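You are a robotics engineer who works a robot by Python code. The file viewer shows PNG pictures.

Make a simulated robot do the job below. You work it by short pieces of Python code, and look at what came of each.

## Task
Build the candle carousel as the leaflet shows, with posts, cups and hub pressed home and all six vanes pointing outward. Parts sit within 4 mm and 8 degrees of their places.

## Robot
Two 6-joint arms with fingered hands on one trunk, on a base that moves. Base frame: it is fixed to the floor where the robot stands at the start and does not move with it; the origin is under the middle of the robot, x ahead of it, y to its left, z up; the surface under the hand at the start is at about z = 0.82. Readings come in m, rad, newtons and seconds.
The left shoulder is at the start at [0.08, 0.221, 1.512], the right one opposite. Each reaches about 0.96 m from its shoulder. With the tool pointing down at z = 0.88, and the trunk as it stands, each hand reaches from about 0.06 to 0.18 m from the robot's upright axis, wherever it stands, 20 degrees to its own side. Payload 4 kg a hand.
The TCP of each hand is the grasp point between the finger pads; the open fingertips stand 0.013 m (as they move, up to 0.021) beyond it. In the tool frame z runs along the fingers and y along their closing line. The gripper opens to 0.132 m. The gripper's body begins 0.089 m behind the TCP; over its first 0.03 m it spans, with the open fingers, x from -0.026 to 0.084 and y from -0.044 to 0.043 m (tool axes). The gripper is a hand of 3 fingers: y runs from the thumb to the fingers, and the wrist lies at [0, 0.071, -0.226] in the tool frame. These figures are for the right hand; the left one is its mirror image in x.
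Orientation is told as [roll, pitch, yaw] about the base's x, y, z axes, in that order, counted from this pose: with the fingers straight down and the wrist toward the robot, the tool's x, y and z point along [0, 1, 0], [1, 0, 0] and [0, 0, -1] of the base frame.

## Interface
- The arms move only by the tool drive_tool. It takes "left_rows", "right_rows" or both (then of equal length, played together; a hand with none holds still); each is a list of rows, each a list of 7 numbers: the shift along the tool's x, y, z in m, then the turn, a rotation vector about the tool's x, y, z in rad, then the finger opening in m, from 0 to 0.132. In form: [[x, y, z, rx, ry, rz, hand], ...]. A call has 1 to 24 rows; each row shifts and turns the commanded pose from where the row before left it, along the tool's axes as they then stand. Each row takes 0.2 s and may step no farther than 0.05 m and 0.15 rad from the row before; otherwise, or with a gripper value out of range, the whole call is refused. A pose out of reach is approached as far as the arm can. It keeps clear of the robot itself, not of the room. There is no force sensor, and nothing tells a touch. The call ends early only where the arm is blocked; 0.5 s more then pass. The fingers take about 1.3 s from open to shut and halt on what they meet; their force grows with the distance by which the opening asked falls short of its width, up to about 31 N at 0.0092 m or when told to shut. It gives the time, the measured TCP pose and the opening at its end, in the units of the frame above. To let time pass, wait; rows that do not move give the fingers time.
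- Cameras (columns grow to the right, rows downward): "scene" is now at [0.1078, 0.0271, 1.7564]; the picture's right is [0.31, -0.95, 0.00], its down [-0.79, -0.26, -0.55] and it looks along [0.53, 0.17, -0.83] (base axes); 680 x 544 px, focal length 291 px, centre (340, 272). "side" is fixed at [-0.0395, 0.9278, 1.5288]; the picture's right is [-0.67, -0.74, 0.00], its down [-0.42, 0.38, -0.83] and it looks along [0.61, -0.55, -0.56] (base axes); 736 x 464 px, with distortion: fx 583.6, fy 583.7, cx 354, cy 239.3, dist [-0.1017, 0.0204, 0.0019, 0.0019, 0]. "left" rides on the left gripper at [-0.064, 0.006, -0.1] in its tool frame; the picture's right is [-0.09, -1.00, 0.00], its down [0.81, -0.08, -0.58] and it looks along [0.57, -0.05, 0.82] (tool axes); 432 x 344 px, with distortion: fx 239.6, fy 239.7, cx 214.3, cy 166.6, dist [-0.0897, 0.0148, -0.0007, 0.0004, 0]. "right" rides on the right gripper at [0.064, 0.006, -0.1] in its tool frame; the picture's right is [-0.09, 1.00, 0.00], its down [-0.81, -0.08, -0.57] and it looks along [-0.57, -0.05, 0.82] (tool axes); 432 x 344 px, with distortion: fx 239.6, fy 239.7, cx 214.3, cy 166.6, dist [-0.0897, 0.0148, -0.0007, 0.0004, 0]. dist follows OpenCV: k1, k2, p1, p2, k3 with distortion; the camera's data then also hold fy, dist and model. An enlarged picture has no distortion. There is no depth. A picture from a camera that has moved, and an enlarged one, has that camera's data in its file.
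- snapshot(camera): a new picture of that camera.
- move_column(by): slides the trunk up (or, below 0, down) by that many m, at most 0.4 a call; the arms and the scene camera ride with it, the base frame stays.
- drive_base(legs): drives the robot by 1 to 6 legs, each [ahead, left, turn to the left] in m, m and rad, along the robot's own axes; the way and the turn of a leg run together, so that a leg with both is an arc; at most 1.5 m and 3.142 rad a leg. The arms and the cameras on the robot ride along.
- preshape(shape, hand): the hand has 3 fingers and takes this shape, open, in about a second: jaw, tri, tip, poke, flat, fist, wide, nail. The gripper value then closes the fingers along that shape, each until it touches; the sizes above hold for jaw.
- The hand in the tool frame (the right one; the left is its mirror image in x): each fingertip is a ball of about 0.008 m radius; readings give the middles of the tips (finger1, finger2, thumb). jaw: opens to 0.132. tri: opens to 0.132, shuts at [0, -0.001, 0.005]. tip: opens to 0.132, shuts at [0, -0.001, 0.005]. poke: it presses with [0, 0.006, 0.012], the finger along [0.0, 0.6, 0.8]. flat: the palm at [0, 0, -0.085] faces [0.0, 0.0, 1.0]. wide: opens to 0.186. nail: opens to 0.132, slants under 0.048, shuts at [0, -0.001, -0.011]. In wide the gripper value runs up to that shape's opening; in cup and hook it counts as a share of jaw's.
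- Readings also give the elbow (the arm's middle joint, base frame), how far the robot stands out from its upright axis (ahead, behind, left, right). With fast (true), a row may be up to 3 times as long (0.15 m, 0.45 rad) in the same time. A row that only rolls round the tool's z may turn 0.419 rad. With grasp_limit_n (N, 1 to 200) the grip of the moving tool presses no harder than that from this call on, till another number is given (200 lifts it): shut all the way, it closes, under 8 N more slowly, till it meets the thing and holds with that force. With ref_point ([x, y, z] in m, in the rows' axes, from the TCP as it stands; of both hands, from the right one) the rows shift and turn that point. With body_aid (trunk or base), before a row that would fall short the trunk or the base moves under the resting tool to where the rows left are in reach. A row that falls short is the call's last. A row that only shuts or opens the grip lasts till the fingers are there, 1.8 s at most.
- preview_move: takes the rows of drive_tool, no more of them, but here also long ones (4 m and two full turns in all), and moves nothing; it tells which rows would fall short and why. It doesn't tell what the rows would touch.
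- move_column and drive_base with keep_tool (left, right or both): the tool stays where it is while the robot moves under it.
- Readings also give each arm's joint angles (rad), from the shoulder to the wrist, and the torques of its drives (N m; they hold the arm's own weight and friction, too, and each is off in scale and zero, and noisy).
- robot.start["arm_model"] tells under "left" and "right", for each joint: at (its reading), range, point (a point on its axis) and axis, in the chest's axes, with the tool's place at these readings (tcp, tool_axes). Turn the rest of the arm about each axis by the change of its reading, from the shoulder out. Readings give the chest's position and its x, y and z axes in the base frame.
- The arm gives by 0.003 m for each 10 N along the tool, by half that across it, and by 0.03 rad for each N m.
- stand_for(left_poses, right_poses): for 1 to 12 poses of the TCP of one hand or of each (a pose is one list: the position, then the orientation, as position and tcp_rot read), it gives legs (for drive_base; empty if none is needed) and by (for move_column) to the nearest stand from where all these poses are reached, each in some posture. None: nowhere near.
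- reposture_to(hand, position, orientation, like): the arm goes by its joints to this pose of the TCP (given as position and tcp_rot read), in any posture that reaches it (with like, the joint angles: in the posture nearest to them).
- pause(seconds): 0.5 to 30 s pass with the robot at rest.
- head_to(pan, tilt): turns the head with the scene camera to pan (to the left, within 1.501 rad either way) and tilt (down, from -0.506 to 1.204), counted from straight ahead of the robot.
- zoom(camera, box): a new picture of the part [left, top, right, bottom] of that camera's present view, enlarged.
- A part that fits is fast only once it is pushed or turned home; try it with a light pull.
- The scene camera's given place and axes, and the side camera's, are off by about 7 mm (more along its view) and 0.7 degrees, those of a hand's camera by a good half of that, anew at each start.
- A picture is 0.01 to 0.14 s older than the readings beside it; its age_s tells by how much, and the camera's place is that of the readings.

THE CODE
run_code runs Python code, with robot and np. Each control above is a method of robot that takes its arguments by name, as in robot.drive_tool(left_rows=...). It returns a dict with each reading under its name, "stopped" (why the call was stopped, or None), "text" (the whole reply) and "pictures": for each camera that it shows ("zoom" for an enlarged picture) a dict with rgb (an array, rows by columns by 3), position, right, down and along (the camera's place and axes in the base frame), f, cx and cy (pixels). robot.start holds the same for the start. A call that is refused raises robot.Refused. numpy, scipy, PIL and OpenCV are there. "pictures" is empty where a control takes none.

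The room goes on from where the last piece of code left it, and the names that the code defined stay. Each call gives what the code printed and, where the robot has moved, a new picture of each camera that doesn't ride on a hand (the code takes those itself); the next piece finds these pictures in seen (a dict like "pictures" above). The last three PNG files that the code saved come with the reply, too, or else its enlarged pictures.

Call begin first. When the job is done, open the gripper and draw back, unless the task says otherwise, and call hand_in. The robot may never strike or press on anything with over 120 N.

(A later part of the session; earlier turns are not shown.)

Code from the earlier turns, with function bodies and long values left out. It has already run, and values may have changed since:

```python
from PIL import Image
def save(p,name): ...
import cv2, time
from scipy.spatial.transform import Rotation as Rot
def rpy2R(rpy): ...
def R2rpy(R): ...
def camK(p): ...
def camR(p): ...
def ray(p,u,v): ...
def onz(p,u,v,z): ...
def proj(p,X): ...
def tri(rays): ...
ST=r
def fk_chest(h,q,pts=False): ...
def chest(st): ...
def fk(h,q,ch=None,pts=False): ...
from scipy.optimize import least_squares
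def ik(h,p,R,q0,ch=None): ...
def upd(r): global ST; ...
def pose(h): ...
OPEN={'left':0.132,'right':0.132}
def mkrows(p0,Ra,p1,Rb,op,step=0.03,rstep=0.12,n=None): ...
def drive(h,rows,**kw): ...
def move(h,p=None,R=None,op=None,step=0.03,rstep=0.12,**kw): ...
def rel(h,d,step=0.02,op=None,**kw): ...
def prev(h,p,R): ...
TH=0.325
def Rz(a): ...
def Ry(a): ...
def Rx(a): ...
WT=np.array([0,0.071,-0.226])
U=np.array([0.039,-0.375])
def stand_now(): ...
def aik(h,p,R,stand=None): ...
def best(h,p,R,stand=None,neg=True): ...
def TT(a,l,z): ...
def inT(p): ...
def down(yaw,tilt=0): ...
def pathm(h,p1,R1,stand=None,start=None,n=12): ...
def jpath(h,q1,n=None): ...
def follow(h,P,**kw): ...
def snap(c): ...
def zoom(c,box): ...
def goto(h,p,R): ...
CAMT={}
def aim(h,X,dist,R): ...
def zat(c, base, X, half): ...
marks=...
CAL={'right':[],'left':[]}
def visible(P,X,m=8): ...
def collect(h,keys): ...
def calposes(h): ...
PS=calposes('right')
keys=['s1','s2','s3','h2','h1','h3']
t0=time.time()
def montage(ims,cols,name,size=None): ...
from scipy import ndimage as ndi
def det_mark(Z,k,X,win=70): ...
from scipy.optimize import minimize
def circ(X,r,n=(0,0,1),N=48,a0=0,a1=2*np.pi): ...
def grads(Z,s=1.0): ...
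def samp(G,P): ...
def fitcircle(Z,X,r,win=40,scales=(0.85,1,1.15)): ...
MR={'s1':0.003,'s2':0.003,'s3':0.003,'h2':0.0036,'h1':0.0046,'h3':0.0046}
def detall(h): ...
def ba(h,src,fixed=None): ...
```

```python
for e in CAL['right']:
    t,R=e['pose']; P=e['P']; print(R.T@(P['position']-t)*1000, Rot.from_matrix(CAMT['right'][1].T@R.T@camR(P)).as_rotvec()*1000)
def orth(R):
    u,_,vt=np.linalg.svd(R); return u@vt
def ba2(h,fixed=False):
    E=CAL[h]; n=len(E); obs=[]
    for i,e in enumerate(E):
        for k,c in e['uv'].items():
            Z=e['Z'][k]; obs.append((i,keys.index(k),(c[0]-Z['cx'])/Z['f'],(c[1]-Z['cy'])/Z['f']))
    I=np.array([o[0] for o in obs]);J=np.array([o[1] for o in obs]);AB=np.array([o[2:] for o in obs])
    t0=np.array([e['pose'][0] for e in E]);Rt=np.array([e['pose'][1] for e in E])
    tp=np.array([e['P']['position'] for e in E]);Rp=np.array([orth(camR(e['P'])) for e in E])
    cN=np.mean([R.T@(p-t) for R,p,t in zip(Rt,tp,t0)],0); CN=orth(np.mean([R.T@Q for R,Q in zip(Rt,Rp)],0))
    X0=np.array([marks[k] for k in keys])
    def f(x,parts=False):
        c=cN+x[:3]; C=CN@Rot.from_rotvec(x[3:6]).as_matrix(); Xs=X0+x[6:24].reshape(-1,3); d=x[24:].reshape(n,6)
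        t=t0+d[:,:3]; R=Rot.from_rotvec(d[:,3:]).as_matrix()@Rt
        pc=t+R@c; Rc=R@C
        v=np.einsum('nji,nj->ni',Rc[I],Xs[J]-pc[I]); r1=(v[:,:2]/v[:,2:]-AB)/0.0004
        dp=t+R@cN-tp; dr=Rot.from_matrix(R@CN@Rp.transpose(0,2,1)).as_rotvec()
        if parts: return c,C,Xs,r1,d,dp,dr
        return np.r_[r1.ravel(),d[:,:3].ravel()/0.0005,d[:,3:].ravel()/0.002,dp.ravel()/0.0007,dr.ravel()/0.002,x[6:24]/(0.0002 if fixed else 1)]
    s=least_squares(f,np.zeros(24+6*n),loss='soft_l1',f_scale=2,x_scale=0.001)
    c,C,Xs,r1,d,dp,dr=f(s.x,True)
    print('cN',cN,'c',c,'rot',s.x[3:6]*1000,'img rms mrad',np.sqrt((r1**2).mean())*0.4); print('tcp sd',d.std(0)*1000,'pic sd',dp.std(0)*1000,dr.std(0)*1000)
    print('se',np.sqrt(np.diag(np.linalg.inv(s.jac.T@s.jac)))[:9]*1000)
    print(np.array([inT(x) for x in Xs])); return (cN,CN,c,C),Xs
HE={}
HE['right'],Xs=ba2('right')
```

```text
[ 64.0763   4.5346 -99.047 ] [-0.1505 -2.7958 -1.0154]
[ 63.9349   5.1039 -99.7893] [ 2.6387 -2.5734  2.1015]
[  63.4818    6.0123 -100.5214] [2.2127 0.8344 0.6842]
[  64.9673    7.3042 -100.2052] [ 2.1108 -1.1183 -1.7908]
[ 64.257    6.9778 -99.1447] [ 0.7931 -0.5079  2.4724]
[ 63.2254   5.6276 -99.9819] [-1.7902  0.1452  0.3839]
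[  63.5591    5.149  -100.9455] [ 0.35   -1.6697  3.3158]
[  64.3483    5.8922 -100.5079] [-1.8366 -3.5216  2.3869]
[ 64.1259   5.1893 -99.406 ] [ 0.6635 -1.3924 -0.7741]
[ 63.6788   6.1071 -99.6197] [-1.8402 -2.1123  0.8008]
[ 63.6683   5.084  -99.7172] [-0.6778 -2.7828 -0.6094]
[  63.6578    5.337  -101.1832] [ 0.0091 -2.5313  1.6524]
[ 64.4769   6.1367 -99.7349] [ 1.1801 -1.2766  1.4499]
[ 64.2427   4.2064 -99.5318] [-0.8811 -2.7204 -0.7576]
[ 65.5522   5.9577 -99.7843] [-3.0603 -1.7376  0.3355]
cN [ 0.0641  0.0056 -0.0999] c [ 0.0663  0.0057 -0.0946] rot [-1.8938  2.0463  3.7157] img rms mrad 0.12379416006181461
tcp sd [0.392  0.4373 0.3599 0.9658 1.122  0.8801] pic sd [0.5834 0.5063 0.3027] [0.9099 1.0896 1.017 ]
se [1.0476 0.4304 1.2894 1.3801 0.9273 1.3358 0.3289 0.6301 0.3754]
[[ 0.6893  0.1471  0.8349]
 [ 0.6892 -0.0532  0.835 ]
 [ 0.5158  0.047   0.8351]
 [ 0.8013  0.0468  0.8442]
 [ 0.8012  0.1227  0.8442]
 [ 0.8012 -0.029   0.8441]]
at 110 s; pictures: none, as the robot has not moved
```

```python
for k,X in zip(keys,Xs): marks[k]=X
QPARK=np.array([0.35,0.13,0,2.3,0.76,-1.7,1.72])
def park(h): return follow(h,jpath(h,QPARK))
print(np.array([inT(x[0]) for x in jpath('right',QPARK)])[::3])
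park('right')
PS=calposes('left')
```

```text
[[ 0.5988  0.0431  1.1172]
 [ 0.6476 -0.0332  1.1387]
 [ 0.6792 -0.1156  1.1681]
 [ 0.6919 -0.2029  1.2043]
 [ 0.6828 -0.2916  1.2449]]
-100 45 0 [0.6171 0.0554 1.0195] 0.62 wrist [0.4474 0.0976 1.1793]
-70 45 0 [0.6235 0.0687 1.0195] 0.67 wrist [0.4976 0.19   1.1793]
-60 20 0 [0.7025 0.0305 1.0428] 0.29 wrist [0.671  0.1306 1.2552]
-90 10 0 [0.7388 0.0618 1.0294] 0.52 wrist [0.6996 0.1328 1.252 ]
-120 5 0 [0.7344 0.1152 1.0205] 0.7 wrist [0.6818 0.1669 1.2456]
-125 25 0 [0.6701 0.0807 1.0276] 0.62 wrist [0.5511 0.084  1.2324]
-110 35 20 [0.6352 0.1132 1.0207] 0.65 wrist [0.4846 0.2116 1.1748]
-90 35 -20 [0.6532 0.0074 1.0268] 0.79 wrist [ 0.5175 -0.0031  1.2206]
-90 65 0 [0.5587 0.0602 1.    ] 0.64 wrist [0.3538 0.1312 1.0955]
-60 65 0 [0.5672 0.1079 1.0169] 0.55 wrist [0.4253 0.2718 1.1124]
-90 85 0 [0.4634 0.0634 1.    ] 0.55 wrist [0.2382 0.1344 1.0197]
-60 85 0 [0.4944 0.1524 1.    ] 0.17 wrist [0.335  0.3265 1.0197]
-80 50 25 [0.6294 0.1246 1.0049] 0.37 wrist [0.5252 0.3053 1.1173]
-80 55 -25 [0.587  0.0071 1.0068] 0.65 wrist [0.3921 0.0098 1.1415]
-100 45 0 [0.599  0.0577 1.1178] 0.32 wrist [0.4293 0.0999 1.2776]
at 114 s; pictures: scene, side
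```

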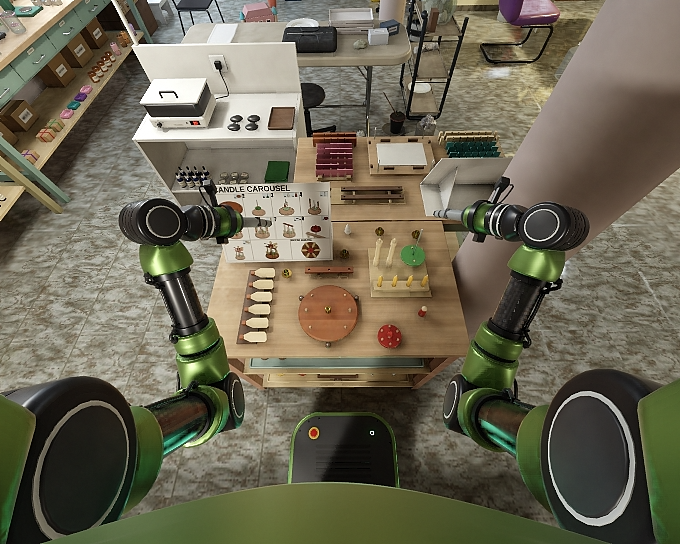

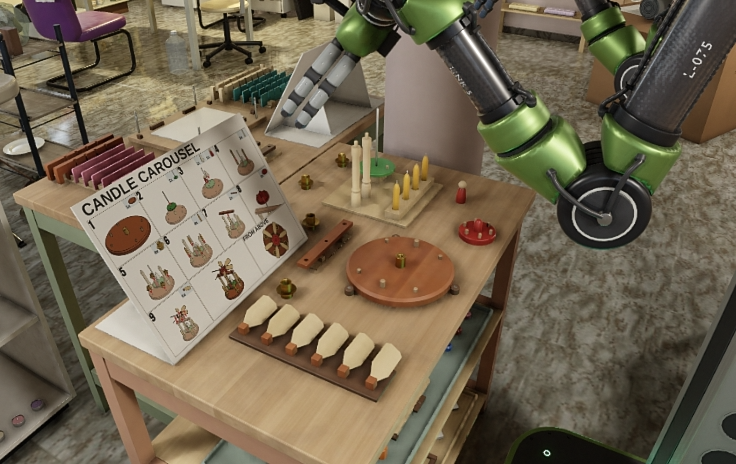

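```python
def closeposes(h):
    s=1 if h=='right' else -1; out=[]
    for yaw,tilt,roll,dist,a in [(-90,40,0,0.21,0.66),(-115,20,0,0.21,0.66),(-70,25,0,0.21,0.66),(-90,40,0,0.19,0.72),(-90,45,0,0.55,0.65),(-110,15,0,0.5,0.65)]:
        R=down(s*yaw,s*tilt)@Rx(np.radians(roll)); p=aim(h,TT(a,0.047,0.84),dist,R); p[2]=max(p[2],0.93)
        m=best(h,p,R)[0]; print(yaw,tilt,roll,inT(p),round(m,2),'wrist',inT(p+R@WT))
        if m>0.08: out.append((p,R))
    return out
for p,R in PS+closeposes('left'):
    r=goto('left',p,R); 
    if r.get('stopped'): break
    collect('left',keys)
park('left')
detall('left')
```

```text
-90 40 0 [0.657  0.0523 0.9316] 0.97 wrist [0.5118 0.1233 1.1047]
-115 20 0 [0.6836 0.0639 0.93  ] 0.95 wrist [0.5836 0.0955 1.1424]
-70 25 0 [0.6814 0.0449 0.93  ] 0.69 wrist [0.6159 0.1442 1.1348]
-90 40 0 [0.7188 0.0512 0.93  ] 1.15 wrist [0.5735 0.1222 1.1031]
-90 45 0 [0.5801 0.0707 1.2653] -0.04 wrist [0.4202 0.1417 1.4251]
-110 15 0 [0.7697 0.1129 1.1964] 0.36 wrist [0.6904 0.1596 1.4147]
at 184 s; pictures: scene, side, a.png
```

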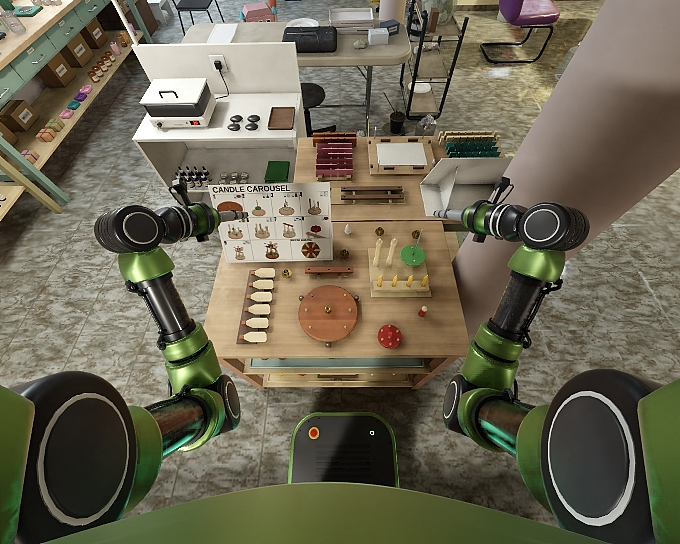

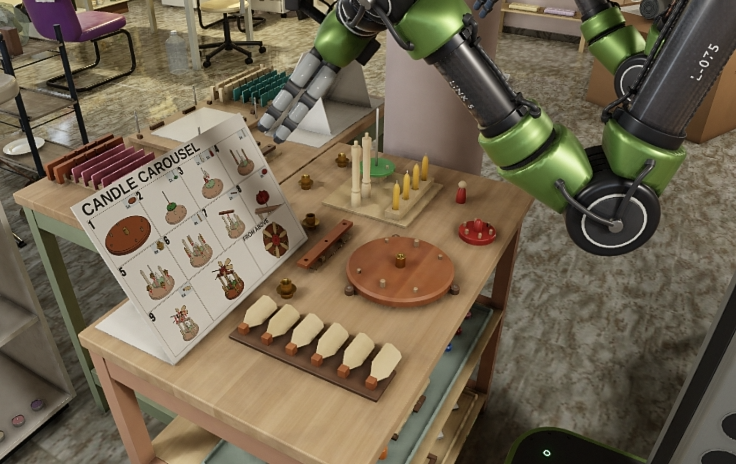

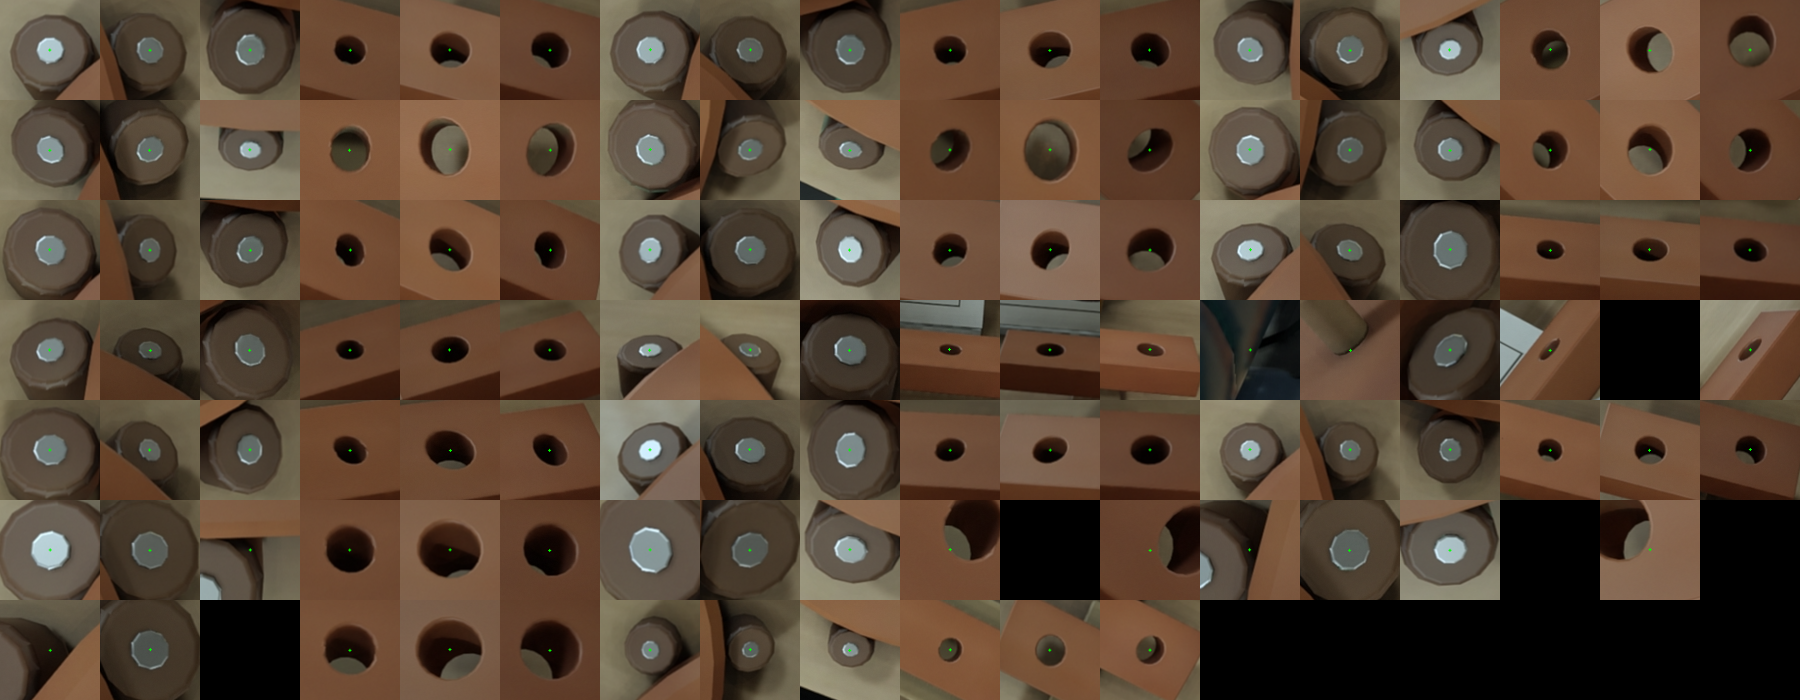

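```python
for i in (10,11,12):
    e=CAL['left'][i]; print(inT(e['pose'][0]),inT(PS[i][0]),Rot.from_matrix(e['pose'][1]@PS[i][1].T).magnitude(),e['q'],best('left',*PS[i]))
for p,R in closeposes('right'):
    r=goto('right',p,R); 
    if r.get('stopped'): break
    collect('right',keys)
park('right')
montage([e['P']['rgb'] for e in CAL['left'][10:13]],3,'a.png')
```

```text
[0.4621 0.0618 0.9981] [0.4634 0.0634 1.    ] 0.005131040940857733 [-1.204, -0.588, 0.0, 1.613, -2.258, -0.681, -2.239] (np.float64(0.5457703923851436), array([-1.1961, -0.6061,  0.    ,  1.6389, -2.2657, -0.6616, -2.2366]))
[0.4082 0.0865 0.8872] [0.4944 0.1524 1.    ] 0.8279084552173678 [0.351, -0.466, 0.0, 1.571, 0.745, -1.637, -0.742] (np.float64(0.16838101267029582), array([ 0.6765, -0.4403,  0.    ,  1.5626,  1.3605, -1.8387, -0.4317]))
[0.6308 0.1263 1.0052] [0.6294 0.1246 1.0049] 0.00627480040796267 [0.262, -0.113, 0.0, 1.602, 1.29, -1.635, 0.55] (np.float64(0.3707237483336796), array([ 0.2556, -0.1206,  0.    ,  1.615 ,  1.2911, -1.6364,  0.5529]))
-90 40 0 [0.6576 0.042  0.9322] 1.08 wrist [ 0.5123 -0.029   1.1054]
-115 20 0 [0.6844 0.0301 0.93  ] 0.7 wrist [ 0.5844 -0.0016  1.1424]
-70 25 0 [0.682  0.0496 0.93  ] 0.85 wrist [ 0.6165 -0.0497  1.1348]
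-90 40 0 [0.7193 0.043  0.93  ] 1.26 wrist [ 0.5741 -0.028   1.1031]
-90 45 0 [0.5804 0.0244 1.266 ] 0.09 wrist [ 0.4206 -0.0466  1.4258]
-110 15 0 [ 0.7707 -0.0182  1.1968] 0.45 wrist [ 0.6914 -0.0649  1.4151]
at 204 s; pictures: scene, side, a.png
```

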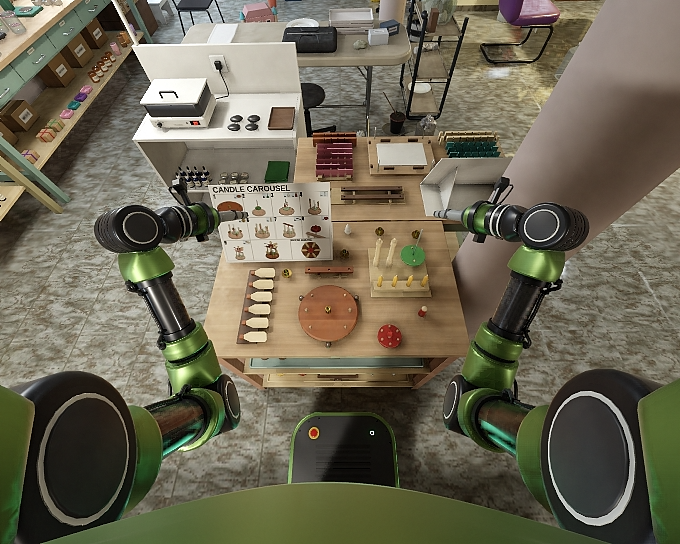

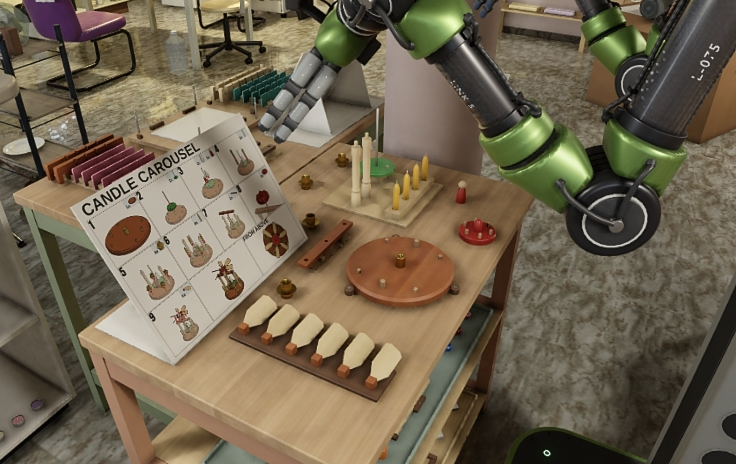

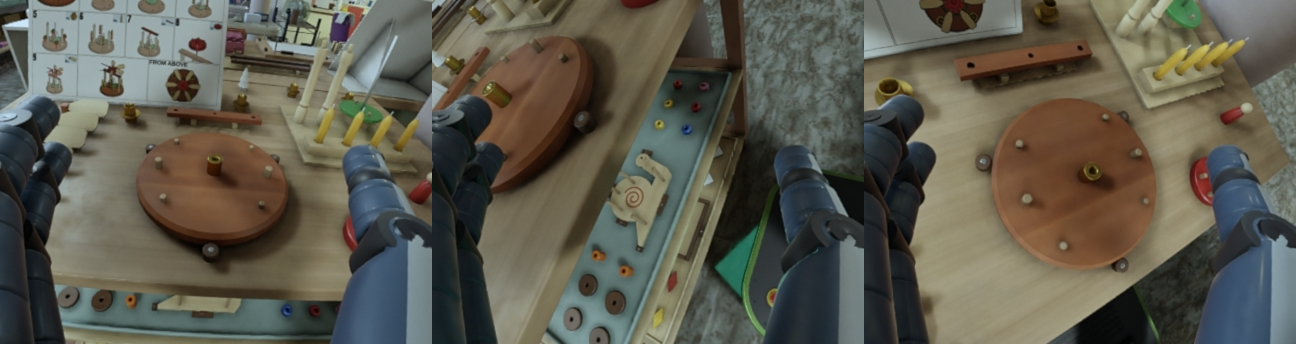

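```python
def fix(P,h,he=None):
    # picture with corrected camera pose
    cN,CN,c,C=he or HE[h]; Q=dict(P); Rp=orth(camR(P)); R=Rp@CN.T; t=np.array(P['position'])-R@cN
    Q['position']=t+R@c; Rc=R@C; Q['right'],Q['down'],Q['along']=Rc.T; return Q
CAL['left'][11]['uv']={k:v for k,v in CAL['left'][11]['uv'].items() if k in('s3','h2','h3')}
HE['left'],_=ba2('left',True)
def detall(h,win=14):
    ims=[]
    for e in CAL[h]:
        e['uv']={}
        for k in keys:
            if k not in e['Z']: continue
            Z=fix(e['Z'][k],h); u=proj(Z,marks[k])[0]
            if not (25<u[0]<Z['rgb'].shape[1]-25 and 25<u[1]<Z['rgb'].shape[0]-25): continue
            c,rr,s=fitcircle(Z,marks[k],MR[k],win=win,scales=(0.92,1,1.08)); im=Z['rgb'].copy()
            if s<0.3: continue
            e['uv'][k]=c; cv2.circle(im,tuple(np.round(c).astype(int)),1,(0,255,0),-1)
            ims.append(cv2.getRectSubPix(im,(100,100),(float(c[0]),float(c[1]))))
    montage(ims,18,h+'.png')
detall('left',20);detall('right',20)
def ba3():
    E=[(0,e) for e in CAL['right']]+[(1,e) for e in CAL['left']]; H=np.array([x[0] for x in E]); E=[x[1] for x in E]; n=len(E); obs=[]
    for i,e in enumerate(E):
        for k,c in e['uv'].items():
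            Z=e['Z'][k]; obs.append((i,keys.index(k),(c[0]-Z['cx'])/Z['f'],(c[1]-Z['cy'])/Z['f']))
    I=np.array([o[0] for o in obs]);J=np.array([o[1] for o in obs]);AB=np.array([o[2:] for o in obs])
    t0=np.array([e['pose'][0] for e in E]);Rt=np.array([e['pose'][1] for e in E])
    tp=np.array([e['P']['position'] for e in E]);Rp=np.array([orth(camR(e['P'])) for e in E])
    cN=np.array([[0.064,0.006,-0.1],[-0.064,0.006,-0.1]]); CN=np.array([orth(np.mean((Rt.transpose(0,2,1)@Rp)[H==k],0)) for k in (0,1)])
    X0=np.array([marks[k] for k in keys])
    def f(x,parts=False):
        y=x[:12].reshape(2,6); c=cN+y[:,:3]; C=CN@Rot.from_rotvec(y[:,3:]).as_matrix(); Xs=X0+x[12:30].reshape(-1,3); d=x[30:].reshape(n,6)
        t=t0+d[:,:3]; R=Rot.from_rotvec(d[:,3:]).as_matrix()@Rt
        pc=t+np.einsum('nij,nj->ni',R,c[H]); Rc=R@C[H]
        v=np.einsum('nji,nj->ni',Rc[I],Xs[J]-pc[I]); r1=(v[:,:2]/v[:,2:]-AB)/0.00025
        dp=t+np.einsum('nij,nj->ni',R,cN[H])-tp; dr=Rot.from_matrix(R@CN[H]@Rp.transpose(0,2,1)).as_rotvec()
        if parts: return c,C,Xs,r1,d,dp,dr,pc,Rc
        return np.r_[r1.ravel(),d[:,:3].ravel()/0.0005,d[:,3:].ravel()/0.0012,dp.ravel()/0.0005,dr.ravel()/0.0012]
    s=least_squares(f,np.zeros(30+6*n),loss='soft_l1',f_scale=2,x_scale=0.001)
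    c,C,Xs,r1,d,dp,dr,pc,Rc=f(s.x,True)
    print('c',c,s.x[:12]*1000,'img med mrad',np.median(abs(r1))*0.25,(abs(r1)>4).sum()); print('tcp sd',d.std(0)*1000,'pic sd',dp.std(0)*1000,dr.std(0)*1000)
    print('se',np.sqrt(np.diag(np.linalg.inv(s.jac.T@s.jac)))[:15]*1000); print(np.array([inT(x) for x in Xs]))
    for k,h in enumerate(['right','left']): HE[h]=(cN[k],CN[k],c[k],C[k]); CAMT[h]=(c[k],C[k])
    for e,a,b in zip(E,pc,Rc): e['cam']=(a,b)
    for k,X in zip(keys,Xs): marks[k]=X
ba3()
```

```text
cN [-0.0645  0.0051 -0.1002] c [-0.0572  0.0017 -0.0896] rot [-3.0826 -3.021  -0.1982] img rms mrad 5.185350079672698
tcp sd [0.7621 0.709  0.978  5.943  2.9037 1.5132] pic sd [0.7392 1.3318 1.3311] [6.0685 2.8882 1.0401]
se [0.2713 0.2307 0.2653 0.8055 0.694  0.6903 0.1086 0.1193 0.1322]
[[ 0.6895  0.1473  0.8347]
 [ 0.6892 -0.0535  0.835 ]
 [ 0.5155  0.0469  0.835 ]
 [ 0.8014  0.0468  0.8441]
 [ 0.8013  0.1229  0.8443]
 [ 0.8014 -0.0291  0.8441]]
c [[ 0.0666  0.006  -0.0949]
 [-0.0566  0.0021 -0.0892]] [ 2.5878  0.0247  5.0681 -1.8785  1.9225  3.776   7.3646 -3.8636 10.8334 -1.981  -3.4406 -0.2829] img med mrad 0.08175731790705659 4
tcp sd [0.903  0.6825 0.895  0.9824 1.4562 0.8772] pic sd [0.8265 0.6241 1.0877] [0.7863 1.5123 0.9951]
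se [0.284  0.2266 0.3037 0.5242 0.4048 0.5422 0.2695 0.2288 0.2912 0.5195 0.414  0.5488 0.1637 0.2171 0.1976]
[[ 0.6895  0.1474  0.8348]
 [ 0.6894 -0.0533  0.8347]
 [ 0.5156  0.0471  0.8349]
 [ 0.8017  0.047   0.844 ]
 [ 0.8017  0.123   0.8441]
 [ 0.8016 -0.029   0.8439]]
at 204 s; pictures: left.png, right.png
```

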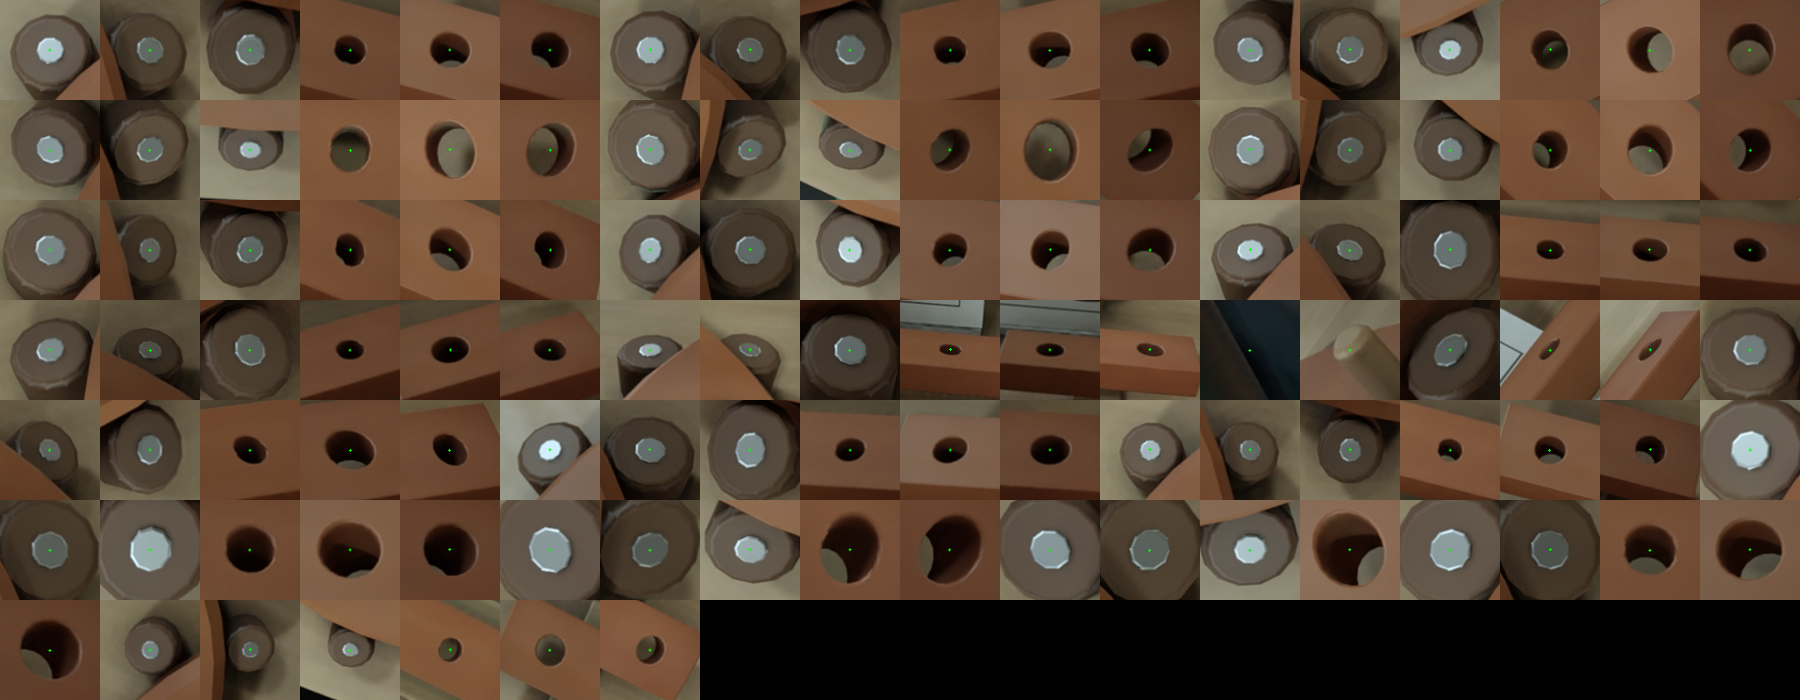

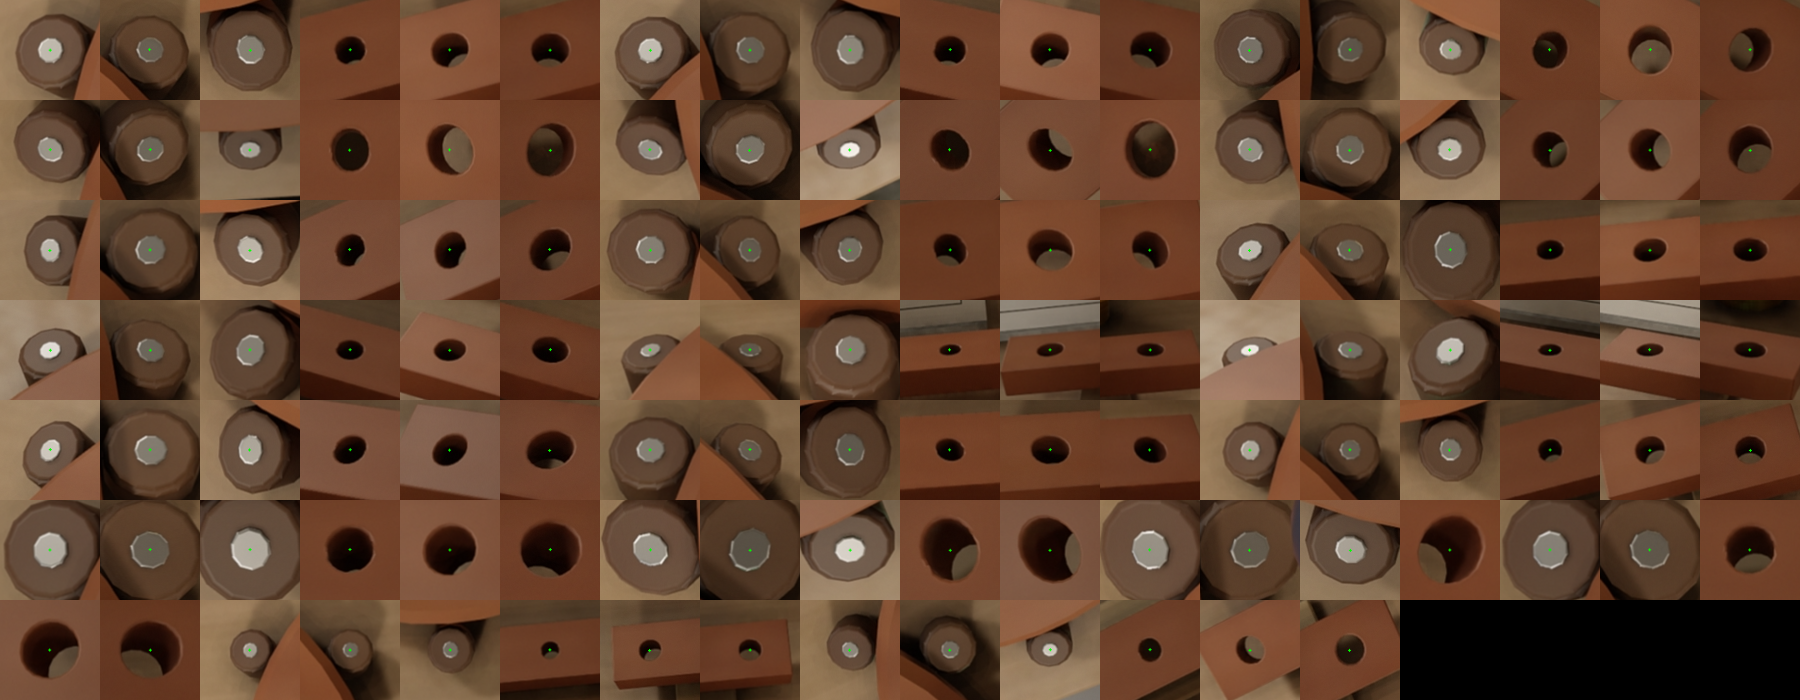

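```python
CAL['left'].pop(11)
ba3()
print(np.linalg.norm(marks['s1']-marks['s2']),np.linalg.norm(marks['s1']-marks['s3']),np.linalg.norm(marks['s3']-marks['s2']),np.linalg.norm(marks['h1']-marks['h3']))
# thumb and fingers overlay check
def draw(Z,curves,col=(0,255,0),sc=1,closed=True):
    im=Z['rgb'].copy() if sc==1 else cv2.resize(Z['rgb'],None,fx=sc,fy=sc,interpolation=cv2.INTER_CUBIC)
    for c in curves:
        u=(proj(Z,c)+0.5)*sc-0.5
        if len(u)==1: cv2.drawMarker(im,tuple(np.round(u[0]).astype(int)),col,cv2.MARKER_CROSS,7,1)
        else: cv2.polylines(im,[np.round(u*16).astype(np.int32)],closed,col,1,cv2.LINE_AA,4)
    return im
def hsnap(h): return fix(snap(h),h)
def tips(h):
    t,R=pose(h); return [t+R@np.array(x) for x in ST[h+'_fingertips']]
ims=[]
for h in ['left','right']:
    OPEN[h]=0.03; drive(h,[[0,0,0,0,0,0,0.03]]); P=hsnap(h)
    ims.append(draw(P,[circ(x,0.008,x-P['position']) for x in tips(h)],sc=2))
montage(ims,2,'a.png')
```

```text
c [[ 0.0667  0.0061 -0.095 ]
 [-0.0568  0.0021 -0.0893]] [ 2.6668  0.1249  4.9864 -1.4509  2.3476  3.5937  7.2265 -3.9448 10.6853 -1.8541 -2.6581 -0.2146] img med mrad 0.07812752745348095 0
tcp sd [0.5546 0.6824 0.606  0.9061 1.0292 0.8714] pic sd [0.5997 0.628  0.5393] [0.7969 0.7829 0.8767]
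se [0.2866 0.2286 0.3102 0.5443 0.4061 0.57   0.275  0.2302 0.3006 0.5542 0.4193 0.5713 0.1715 0.2211 0.1969]
[[ 0.6896  0.1472  0.8348]
 [ 0.6895 -0.0535  0.8349]
 [ 0.5157  0.0469  0.8349]
 [ 0.8018  0.0467  0.8442]
 [ 0.8018  0.1228  0.8442]
 [ 0.8018 -0.0293  0.8442]]
0.20070605136789646 0.20074813005854145 0.2007191261231961 0.15205728408439173
at 208 s; pictures: scene, side, a.png
```

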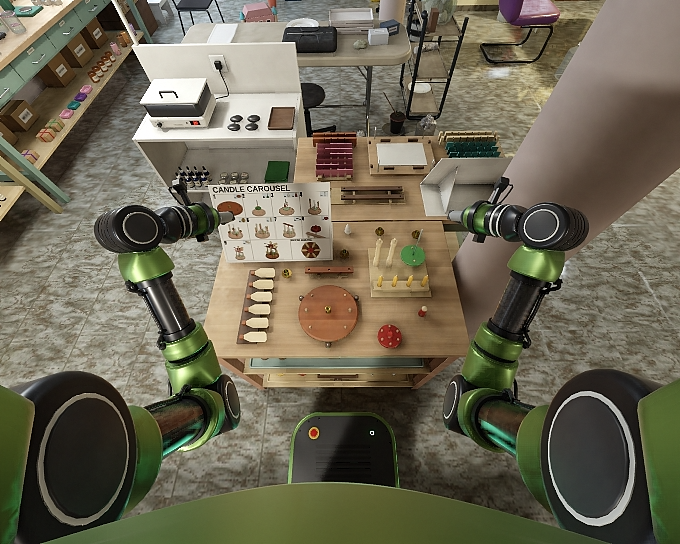

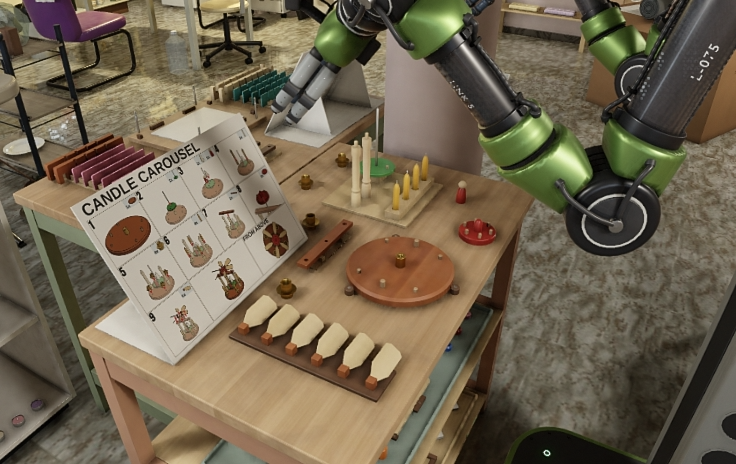

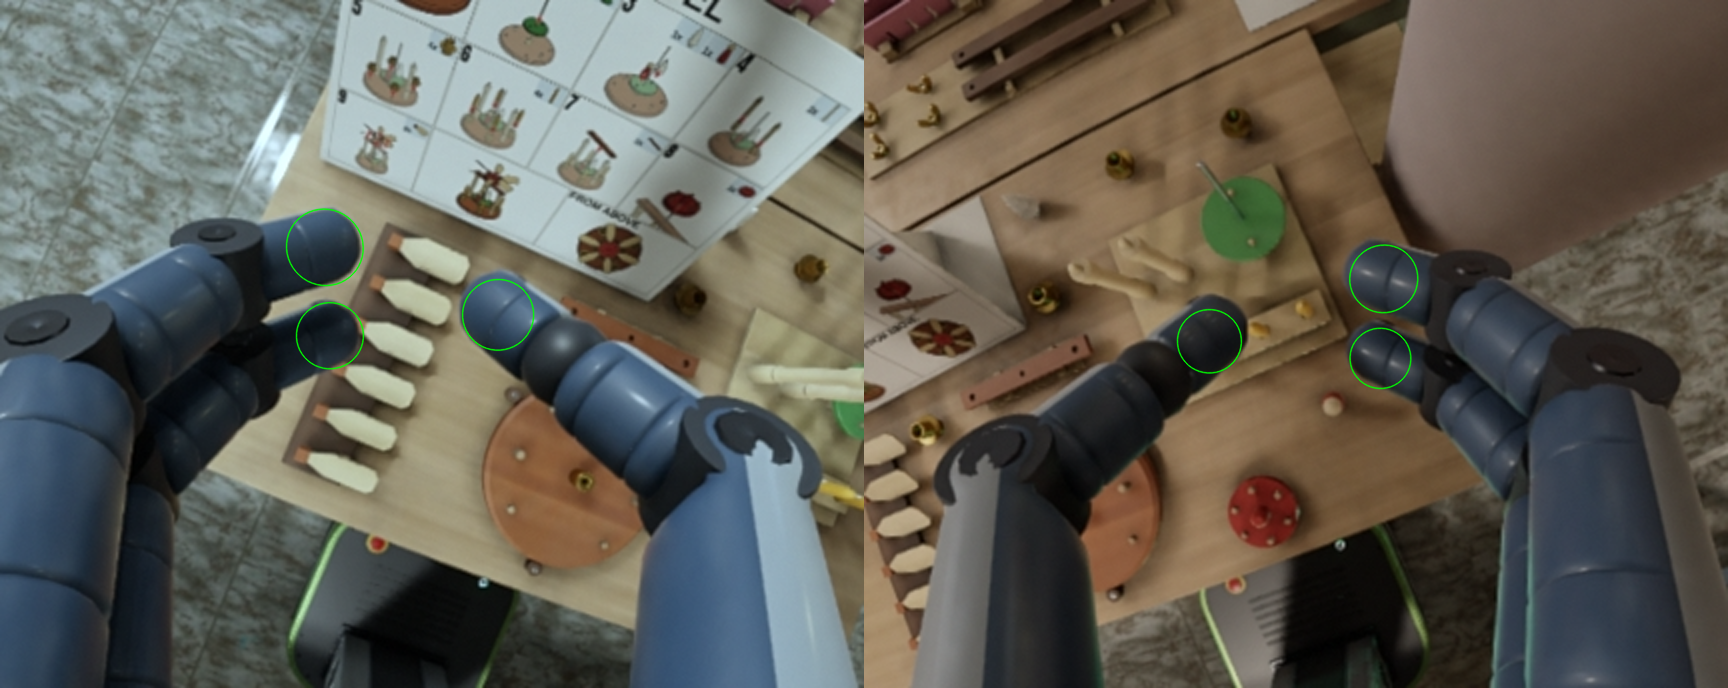

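```python
# ---------- collision model (table frame) ----------
OBS={}
def ocyl(n,a,l,r,z0,z1): OBS[n]=('c',a,l,r,z0,z1)
def obox(n,a0,a1,l0,l1,z0,z1): OBS[n]=('b',np.array([a0,l0,z0]),np.array([a1,l1,z1]))
obox('table',0.455,1.7,-0.45,0.49,0.0,0.82)
ocyl('pillar',0.84,-0.64,0.17,0,3)
ocyl('base',0.6316,0.0469,0.125,0.82,0.87)
for i in range(8): obox('leaf%d'%i,0.83+0.022*i,1.05,0.03,0.46,0.82,0.82+0.034*(i+1))
obox('vanes',0.5,0.81,0.23,0.37,0.82,0.87)
obox('bar',0.785,0.82,-0.045,0.14,0.82,0.845)
obox('candles',0.69,0.74,-0.31,-0.12,0.82,0.92)
obox('posts',0.80,0.84,-0.2,-0.12,0.82,1.0)
ocyl('rotor',0.845,-0.27,0.05,0.82,0.87); ocyl('spindle',0.845,-0.27,0.015,0.82,1.07)
ocyl('fig',0.63,-0.285,0.015,0.82,0.88); ocyl('hub',0.545,-0.165,0.045,0.82,0.87)
ocyl('tree',0.965,-0.03,0.02,0.82,0.88)
obox('far',1.08,1.7,-0.6,0.3,0.82,1.05)
def sdist(P,o):
    if o[0]=='c':
        dr=np.hypot(P[:,0]-o[1],P[:,1]-o[2])-o[3]; dz=np.maximum(o[4]-P[:,2],P[:,2]-o[5])
        return np.hypot(np.maximum(dr,0),np.maximum(dz,0))+np.minimum(np.maximum(dr,dz),0)
    d=np.maximum(o[1]-P,P-o[2]); return np.linalg.norm(np.maximum(d,0),axis=1)+np.minimum(d.max(1),0)
def seg(a,b,r0,r1=None,n=None):
    a=np.array(a,float);b=np.array(b,float); r1=r0 if r1 is None else r1; n=n or max(2,int(np.linalg.norm(b-a)/(0.6*min(r0,r1)))+1)
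    return [np.r_[a+(b-a)*t,r0+(r1-r0)*t] for t in np.linspace(0,1,n)]
def handS(h,op):
    s=1 if h=='right' else -1; S=[]; f=op/0.132; y=op/2+0.0085
    for x in (0.012,-0.012):
        k1=(x,y+0.020*(1-f)+0.004*f,-0.008-0.010*f); k2=(x,0.052+0.016*f+0.004,-0.033-0.018*f)
        S+=seg((x,y,0.005),k1,0.0085)+seg(k1,k2,0.0095)+seg(k2,(x,0.036,-0.09),0.012)
    k1=(0,-y-0.017*(1-f)-0.003*f,-0.010-0.008*f); k2=(0,-0.048-0.022*f,-0.036-0.012*f)
    S+=seg((0,-y,0.004),k1,0.009)+seg(k1,k2,0.0105)+seg(k2,(0,-0.034,-0.09),0.014)
    S+=seg((0,-0.018,-0.113),(0,0.018,-0.113),0.029)+seg((0,0,-0.13),WT,0.042,0.05)+seg(WT+[0.03,0,0],WT-[0.03,0,0],0.052)
    S+=seg((s*0.03,0.006,-0.12),(s*0.068,0.006,-0.108),0.02,0.024)
    return np.array(S)
HELD={'left':None,'right':None}
def bodyS(h,p,R,op,stand=None,arm=True):
    S=handS(h,op)
    if HELD[h] is not None: S=np.vstack([S,HELD[h]])
    W=np.c_[S[:,:3]@R.T+p,S[:,3]]
    if arm:
        m,q=best(h,p,R,stand)
        if q is not None:
            x,y,hd,sz=stand or stand_now(); s=1 if h=='left' else -1
            sh=np.array([x,y,0])+Rz(hd)@np.array([0.0815,s*0.221,sz-0.003]); el=sh+Rz(hd+s*q[0])@Ry(-q[1])@np.array([U[0],0,U[1]])
            W=np.vstack([W,seg(sh,el,0.065),seg(el,p+R@WT,0.062,0.048)])
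    return W
def clear(h,p,R,op=None,skip=(),stand=None,other=True):
    W=bodyS(h,np.array(p),R,OPEN[h] if op is None else op,stand); P=W[:,:3]@Rz(TH); out=[]
    for n,o in OBS.items():
        if any(n.startswith(s) for s in skip): continue
        out.append((float((sdist(P,o)-W[:,3]).min()),n))
    if other:
        g='left' if h=='right' else 'right'; V=bodyS(g,*pose(g),OPEN[g])
        out.append((float((np.linalg.norm(W[:,None,:3]-V[None,:,:3],axis=2)-W[:,None,3]-V[None,:,3]).min()),'otherarm'))
    out.sort(); return [(round(a,4),b) for a,b in out[:3]]
def lpath(h,p,R,step=0.03,rstep=0.1,start=None):
    p0,Ra=start or pose(h); w=Rot.from_matrix(Ra.T@R).as_rotvec(); d=np.array(p)-p0
    n=max(1,int(np.ceil(np.linalg.norm(d)/step)),int(np.ceil(np.linalg.norm(w)/rstep)))
    return [(p0+d*t,Ra@Rot.from_rotvec(w*t).as_matrix()) for t in np.linspace(0,1,n+1)]
def checkpath(h,P,skip=()):
    c=[clear(h,p,R,skip=skip)[0] for p,R in P]; B=[best(h,p,R) for p,R in P]; m=min(b[0] for b in B)
    dq=max([np.abs(a[1]-b[1]).max() for a,b in zip(B[:-1],B[1:])]) if m>-5 else 9
    return min(c[1:]),round(m,3),round(dq,2),c[0][0]
def follow(h,P,**kw):
    rows=[];T=[]
    for (a,A),(b,B) in zip(P[:-1],P[1:]):
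        rr=mkrows(a,A,b,B,OPEN[h],0.048,0.14); rows+=rr; T+=[a+(b-a)*(i+1)/len(rr) for i in range(len(rr))]
    for i in range(0,len(rows),24):
        r=upd(robot.drive_tool(**{h+'_rows':rows[i:i+24]},**kw)); e=np.linalg.norm(pose(h)[0]-T[min(i+24,len(rows))-1])
        if r.get('stopped') or e>0.012: print(r['text']); raise Exception(f'fell short {e}')
    return r
def goto(h,p,R=None,margin=0.012,skip=(),step=0.03,mode=None,**kw):
    R=pose(h)[1] if R is None else R; p=np.array(p,float); m,q=best(h,p,R)
    if m<0.02: raise Exception(f'unreachable {m} {q}')
    info=[]
    for md in ([mode] if mode else ['l','j']):
        if md=='l': P=lpath(h,p,R,step)
        else: P=jpath(h,q); P[-1]=(p,R)
        c,m,dq,c0=checkpath(h,P,skip); info.append((md,c,m,dq))
        if c[0]>=min(margin,c0-0.0005) and m>0.015 and dq<0.4: return follow(h,P,**kw)
    raise Exception(f'no safe path {info}')
def park(h):
    p,R=fk(h,QPARK); return goto(h,p,R)
def grip(h,op,**kw):
    OPEN[h]=op; r=upd(robot.drive_tool(**{h+'_rows':[[0,0,0,0,0,0,op]]},**kw)); return r[h+'_opening']
# ---------- views ----------
def setcam(P,pc,Rc):
    Q=dict(P); Q['position']=pc; Q['right'],Q['down'],Q['along']=Rc.T; return Q
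class View:
    def __init__(s,c,lock=None):
        s.c=c; P=snap(c)
        if c in HE:
            P1=fix(P,c); t,R=pose(c); pc=0.5*(P1['position']+t+R@CAMT[c][0]); Rc=orth(camR(P1)+R@CAMT[c][1])
            if np.linalg.norm(P1['position']-pc)>0.003: print('pose/pic differ'); pc,Rc=P1['position'],camR(P1)
        else:
            d,dR=FIXC.get(c,(np.zeros(3),np.eye(3))); Rc=orth(camR(P)); pc=np.array(P['position'])+Rc@d; Rc=Rc@dR
        s.P=setcam(P,pc,Rc); s.Z={}
        if lock: s.lock(lock)
    def z(s,X,half=36,key=None):
        Z=setcam(zat(s.c,s.P,X,half),s.P['position'],camR(s.P))
        if key: s.Z[key]=Z
        return Z
    def lock(s,ks):
        ob=[]; half=36 if s.c in HE else 58
        for k in ks:
            if not visible(s.P,marks[k],10): continue
            Z=s.z(marks[k],half); c,rr,sc=fitcircle(Z,marks[k],MR[k],win=12,scales=(1,))
            if sc>0.4 and abs(rr/MR[k]-1)<0.15: ob.append((marks[k],(c-[Z['cx'],Z['cy']])/Z['f'],k))
        p0,Rc=s.P['position'],camR(s.P)
        def f(x):
            R=Rc@Rot.from_rotvec(x[3:]).as_matrix(); o=[]
            for X,ab,k in ob: v=R.T@(X-p0-x[:3]); o+=list((v[:2]/v[2]-ab)/0.00025)
            return np.r_[o,x[:3]/0.0005,x[3:]/0.001]
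        o=least_squares(f,np.zeros(6),loss='cauchy',f_scale=3,x_scale=0.001)
        s.P=setcam(s.P,p0+o.x[:3],Rc@Rot.from_rotvec(o.x[3:]).as_matrix()); s.info=([x[2] for x in ob],(o.x*1000).round(1),np.abs(o.fun[:-6]).max().round(1) if ob else None)
FIXC={}
print(clear('right',*pose('right')),clear('left',*pose('left')))
grip('right',0.132);grip('left',0.132)
CEN=TT(0.6316,0.0469,0)
P0=setcam(CAL['right'][15]['P'],*CAL['right'][15]['cam']);P1=setcam(CAL['right'][16]['P'],*CAL['right'][16]['cam']);P2=setcam(CAL['right'][10]['P'],*CAL['right'][10]['cam'])
def pegguess(z=0.853):
    g={'pL':TT(0.6316,0.0469+0.076,z+0.007),'pR':TT(0.6316,0.0469-0.076,z+0.007),'bush':TT(0.6316,0.0469,0.87)}
    for n,sa,sl in [('cFL',1,1),('cFR',1,-1),('cNL',-1,1),('cNR',-1,-1)]: g[n]=TT(0.6316+sa*0.055,0.0469+sl*0.06,z)
    return g
montage([draw(P,[[x] for x in pegguess().values()],sc=2) for P in (P0,P2)],2,'a.png')
```

```text
[(0.1551, 'pillar'), (0.217, 'spindle'), (0.2751, 'posts')] [(0.312, 'otherarm'), (0.3195, 'vanes'), (0.3234, 'leaf6')]
at 211 s; pictures: scene, side, a.png
```

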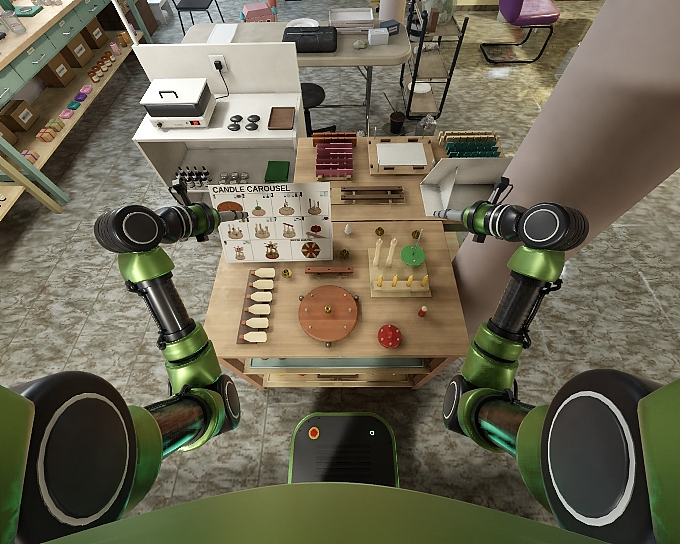

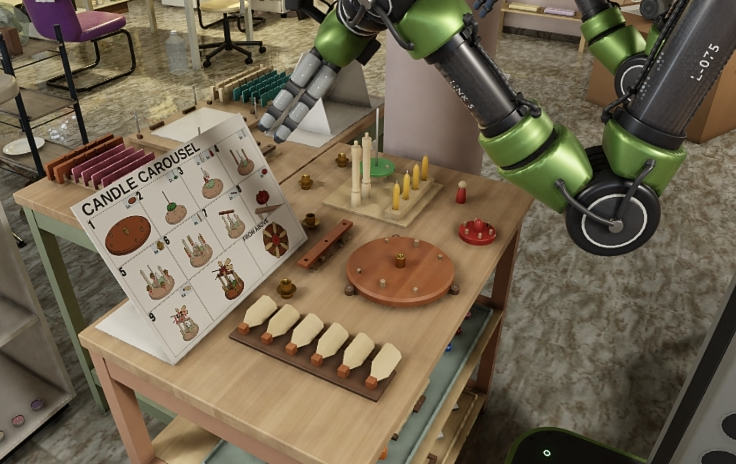

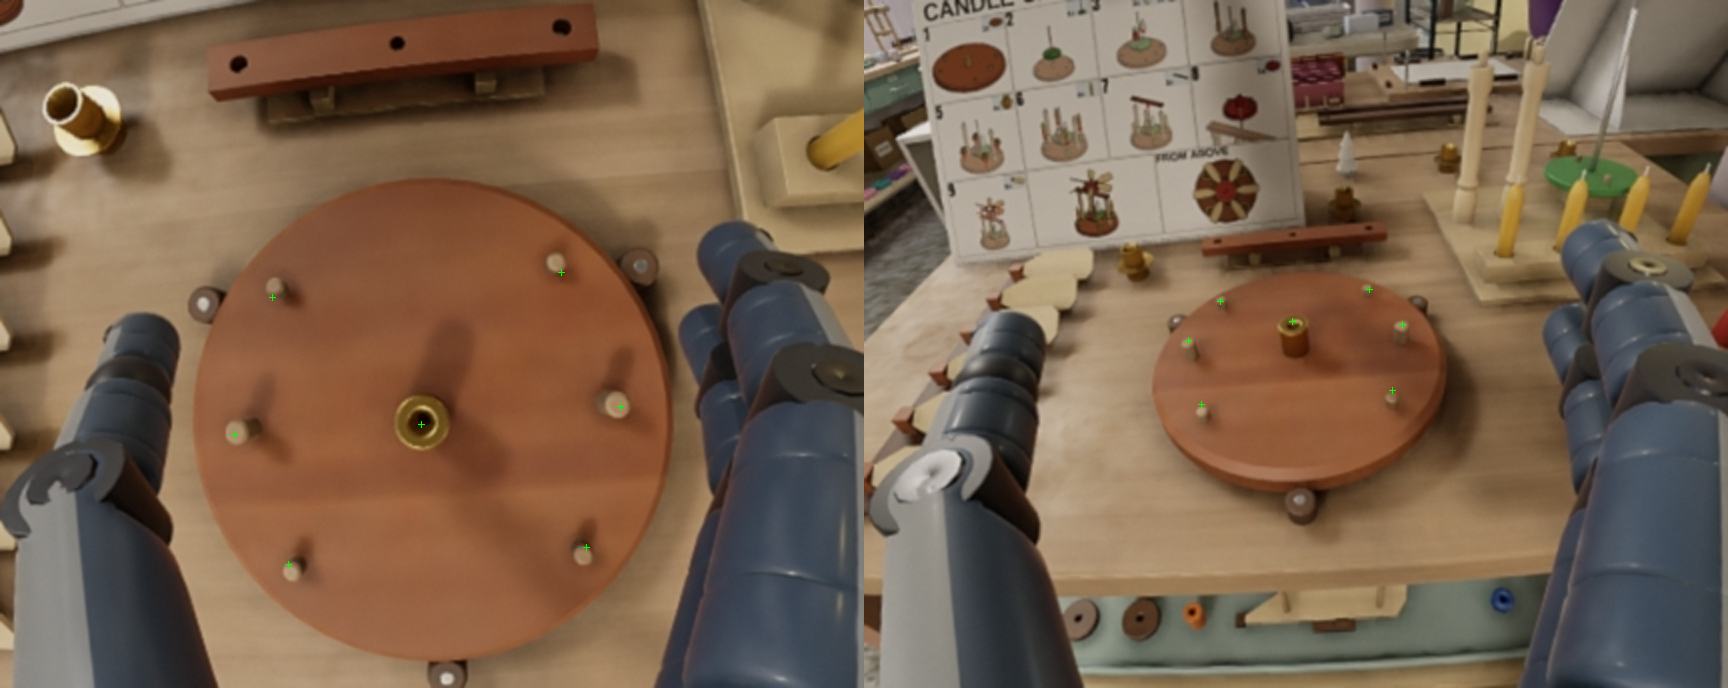

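```python
def pegguess():
    g={'pL':TT(0.6316,0.0469+0.076,0.858),'pR':TT(0.6316,0.0469-0.076,0.858),'bush':TT(0.6316,0.0469,0.867)}
    for n,sa,sl in [('cFL',1,1),('cFR',1,-1),('cNL',-1,1),('cNR',-1,-1)]: g[n]=TT(0.6316+sa*0.0595,0.0469+sl*0.0595,0.851)
    return g
PG=pegguess(); VB=[]
def look(h,X,dist,yaw,tilt,roll=0,zmin=0.0):
    s=1 if h=='right' else -1
    R=down(s*yaw,s*tilt)@Rx(np.radians(roll)); p=aim(h,X,dist,R); p[2]=max(p[2],zmin); return p,R
for yaw,tilt,dist in [(-90,35,0.24),(-70,80,0.30),(-20,80,0.32)]:
    p,R=look('right',TT(0.64,0.047,0.85),dist,yaw,tilt); print(inT(p),best('right',p,R)[0],clear('right',p,R))
    try: goto('right',p,R)
    except Exception as ex: print(ex); continue
    v=View('right',keys); print(v.info)
    for k,X in PG.items():
        if visible(v.P,X): v.z(X,36,k)
    VB.append(v)
montage([cv2.getRectSubPix(draw(v.Z[k],[[PG[k]]]),(240,240),tuple(map(float,proj(v.Z[k],PG[k])[0]))) if k in v.Z else np.zeros((9,9,3),np.uint8) for v in VB for k in PG],7,'a.png')
```

```text
[0.6402 0.0408 0.9736] 0.8953234098181935 [(0.0841, 'base'), (0.1011, 'candles'), (0.1341, 'table')]
(['s1', 's2', 's3', 'h2', 'h1', 'h3'], array([ 0.1, -0.3,  0.3, -0.3,  0.5, -0.2]), np.float64(0.6))
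[ 0.5214 -0.006   0.9799] 0.674027500269209 [(0.0912, 'base'), (0.0976, 'hub'), (0.1388, 'table')]
(['s1', 's2', 's3', 'h2', 'h1', 'h3'], array([-0.1, -0.3,  0.2, -0.5, -0.1,  0.3]), np.float64(0.9))
[ 0.6005 -0.0916  0.9941] -0.07592613721291563 [(0.0559, 'candles'), (0.0799, 'fig'), (0.1047, 'hub')]
unreachable -0.07592613721291563 [ 0.2635  0.1536  0.      1.043   1.1763 -2.0831 -0.4084]
at 217 s; pictures: scene, side, a.png
```

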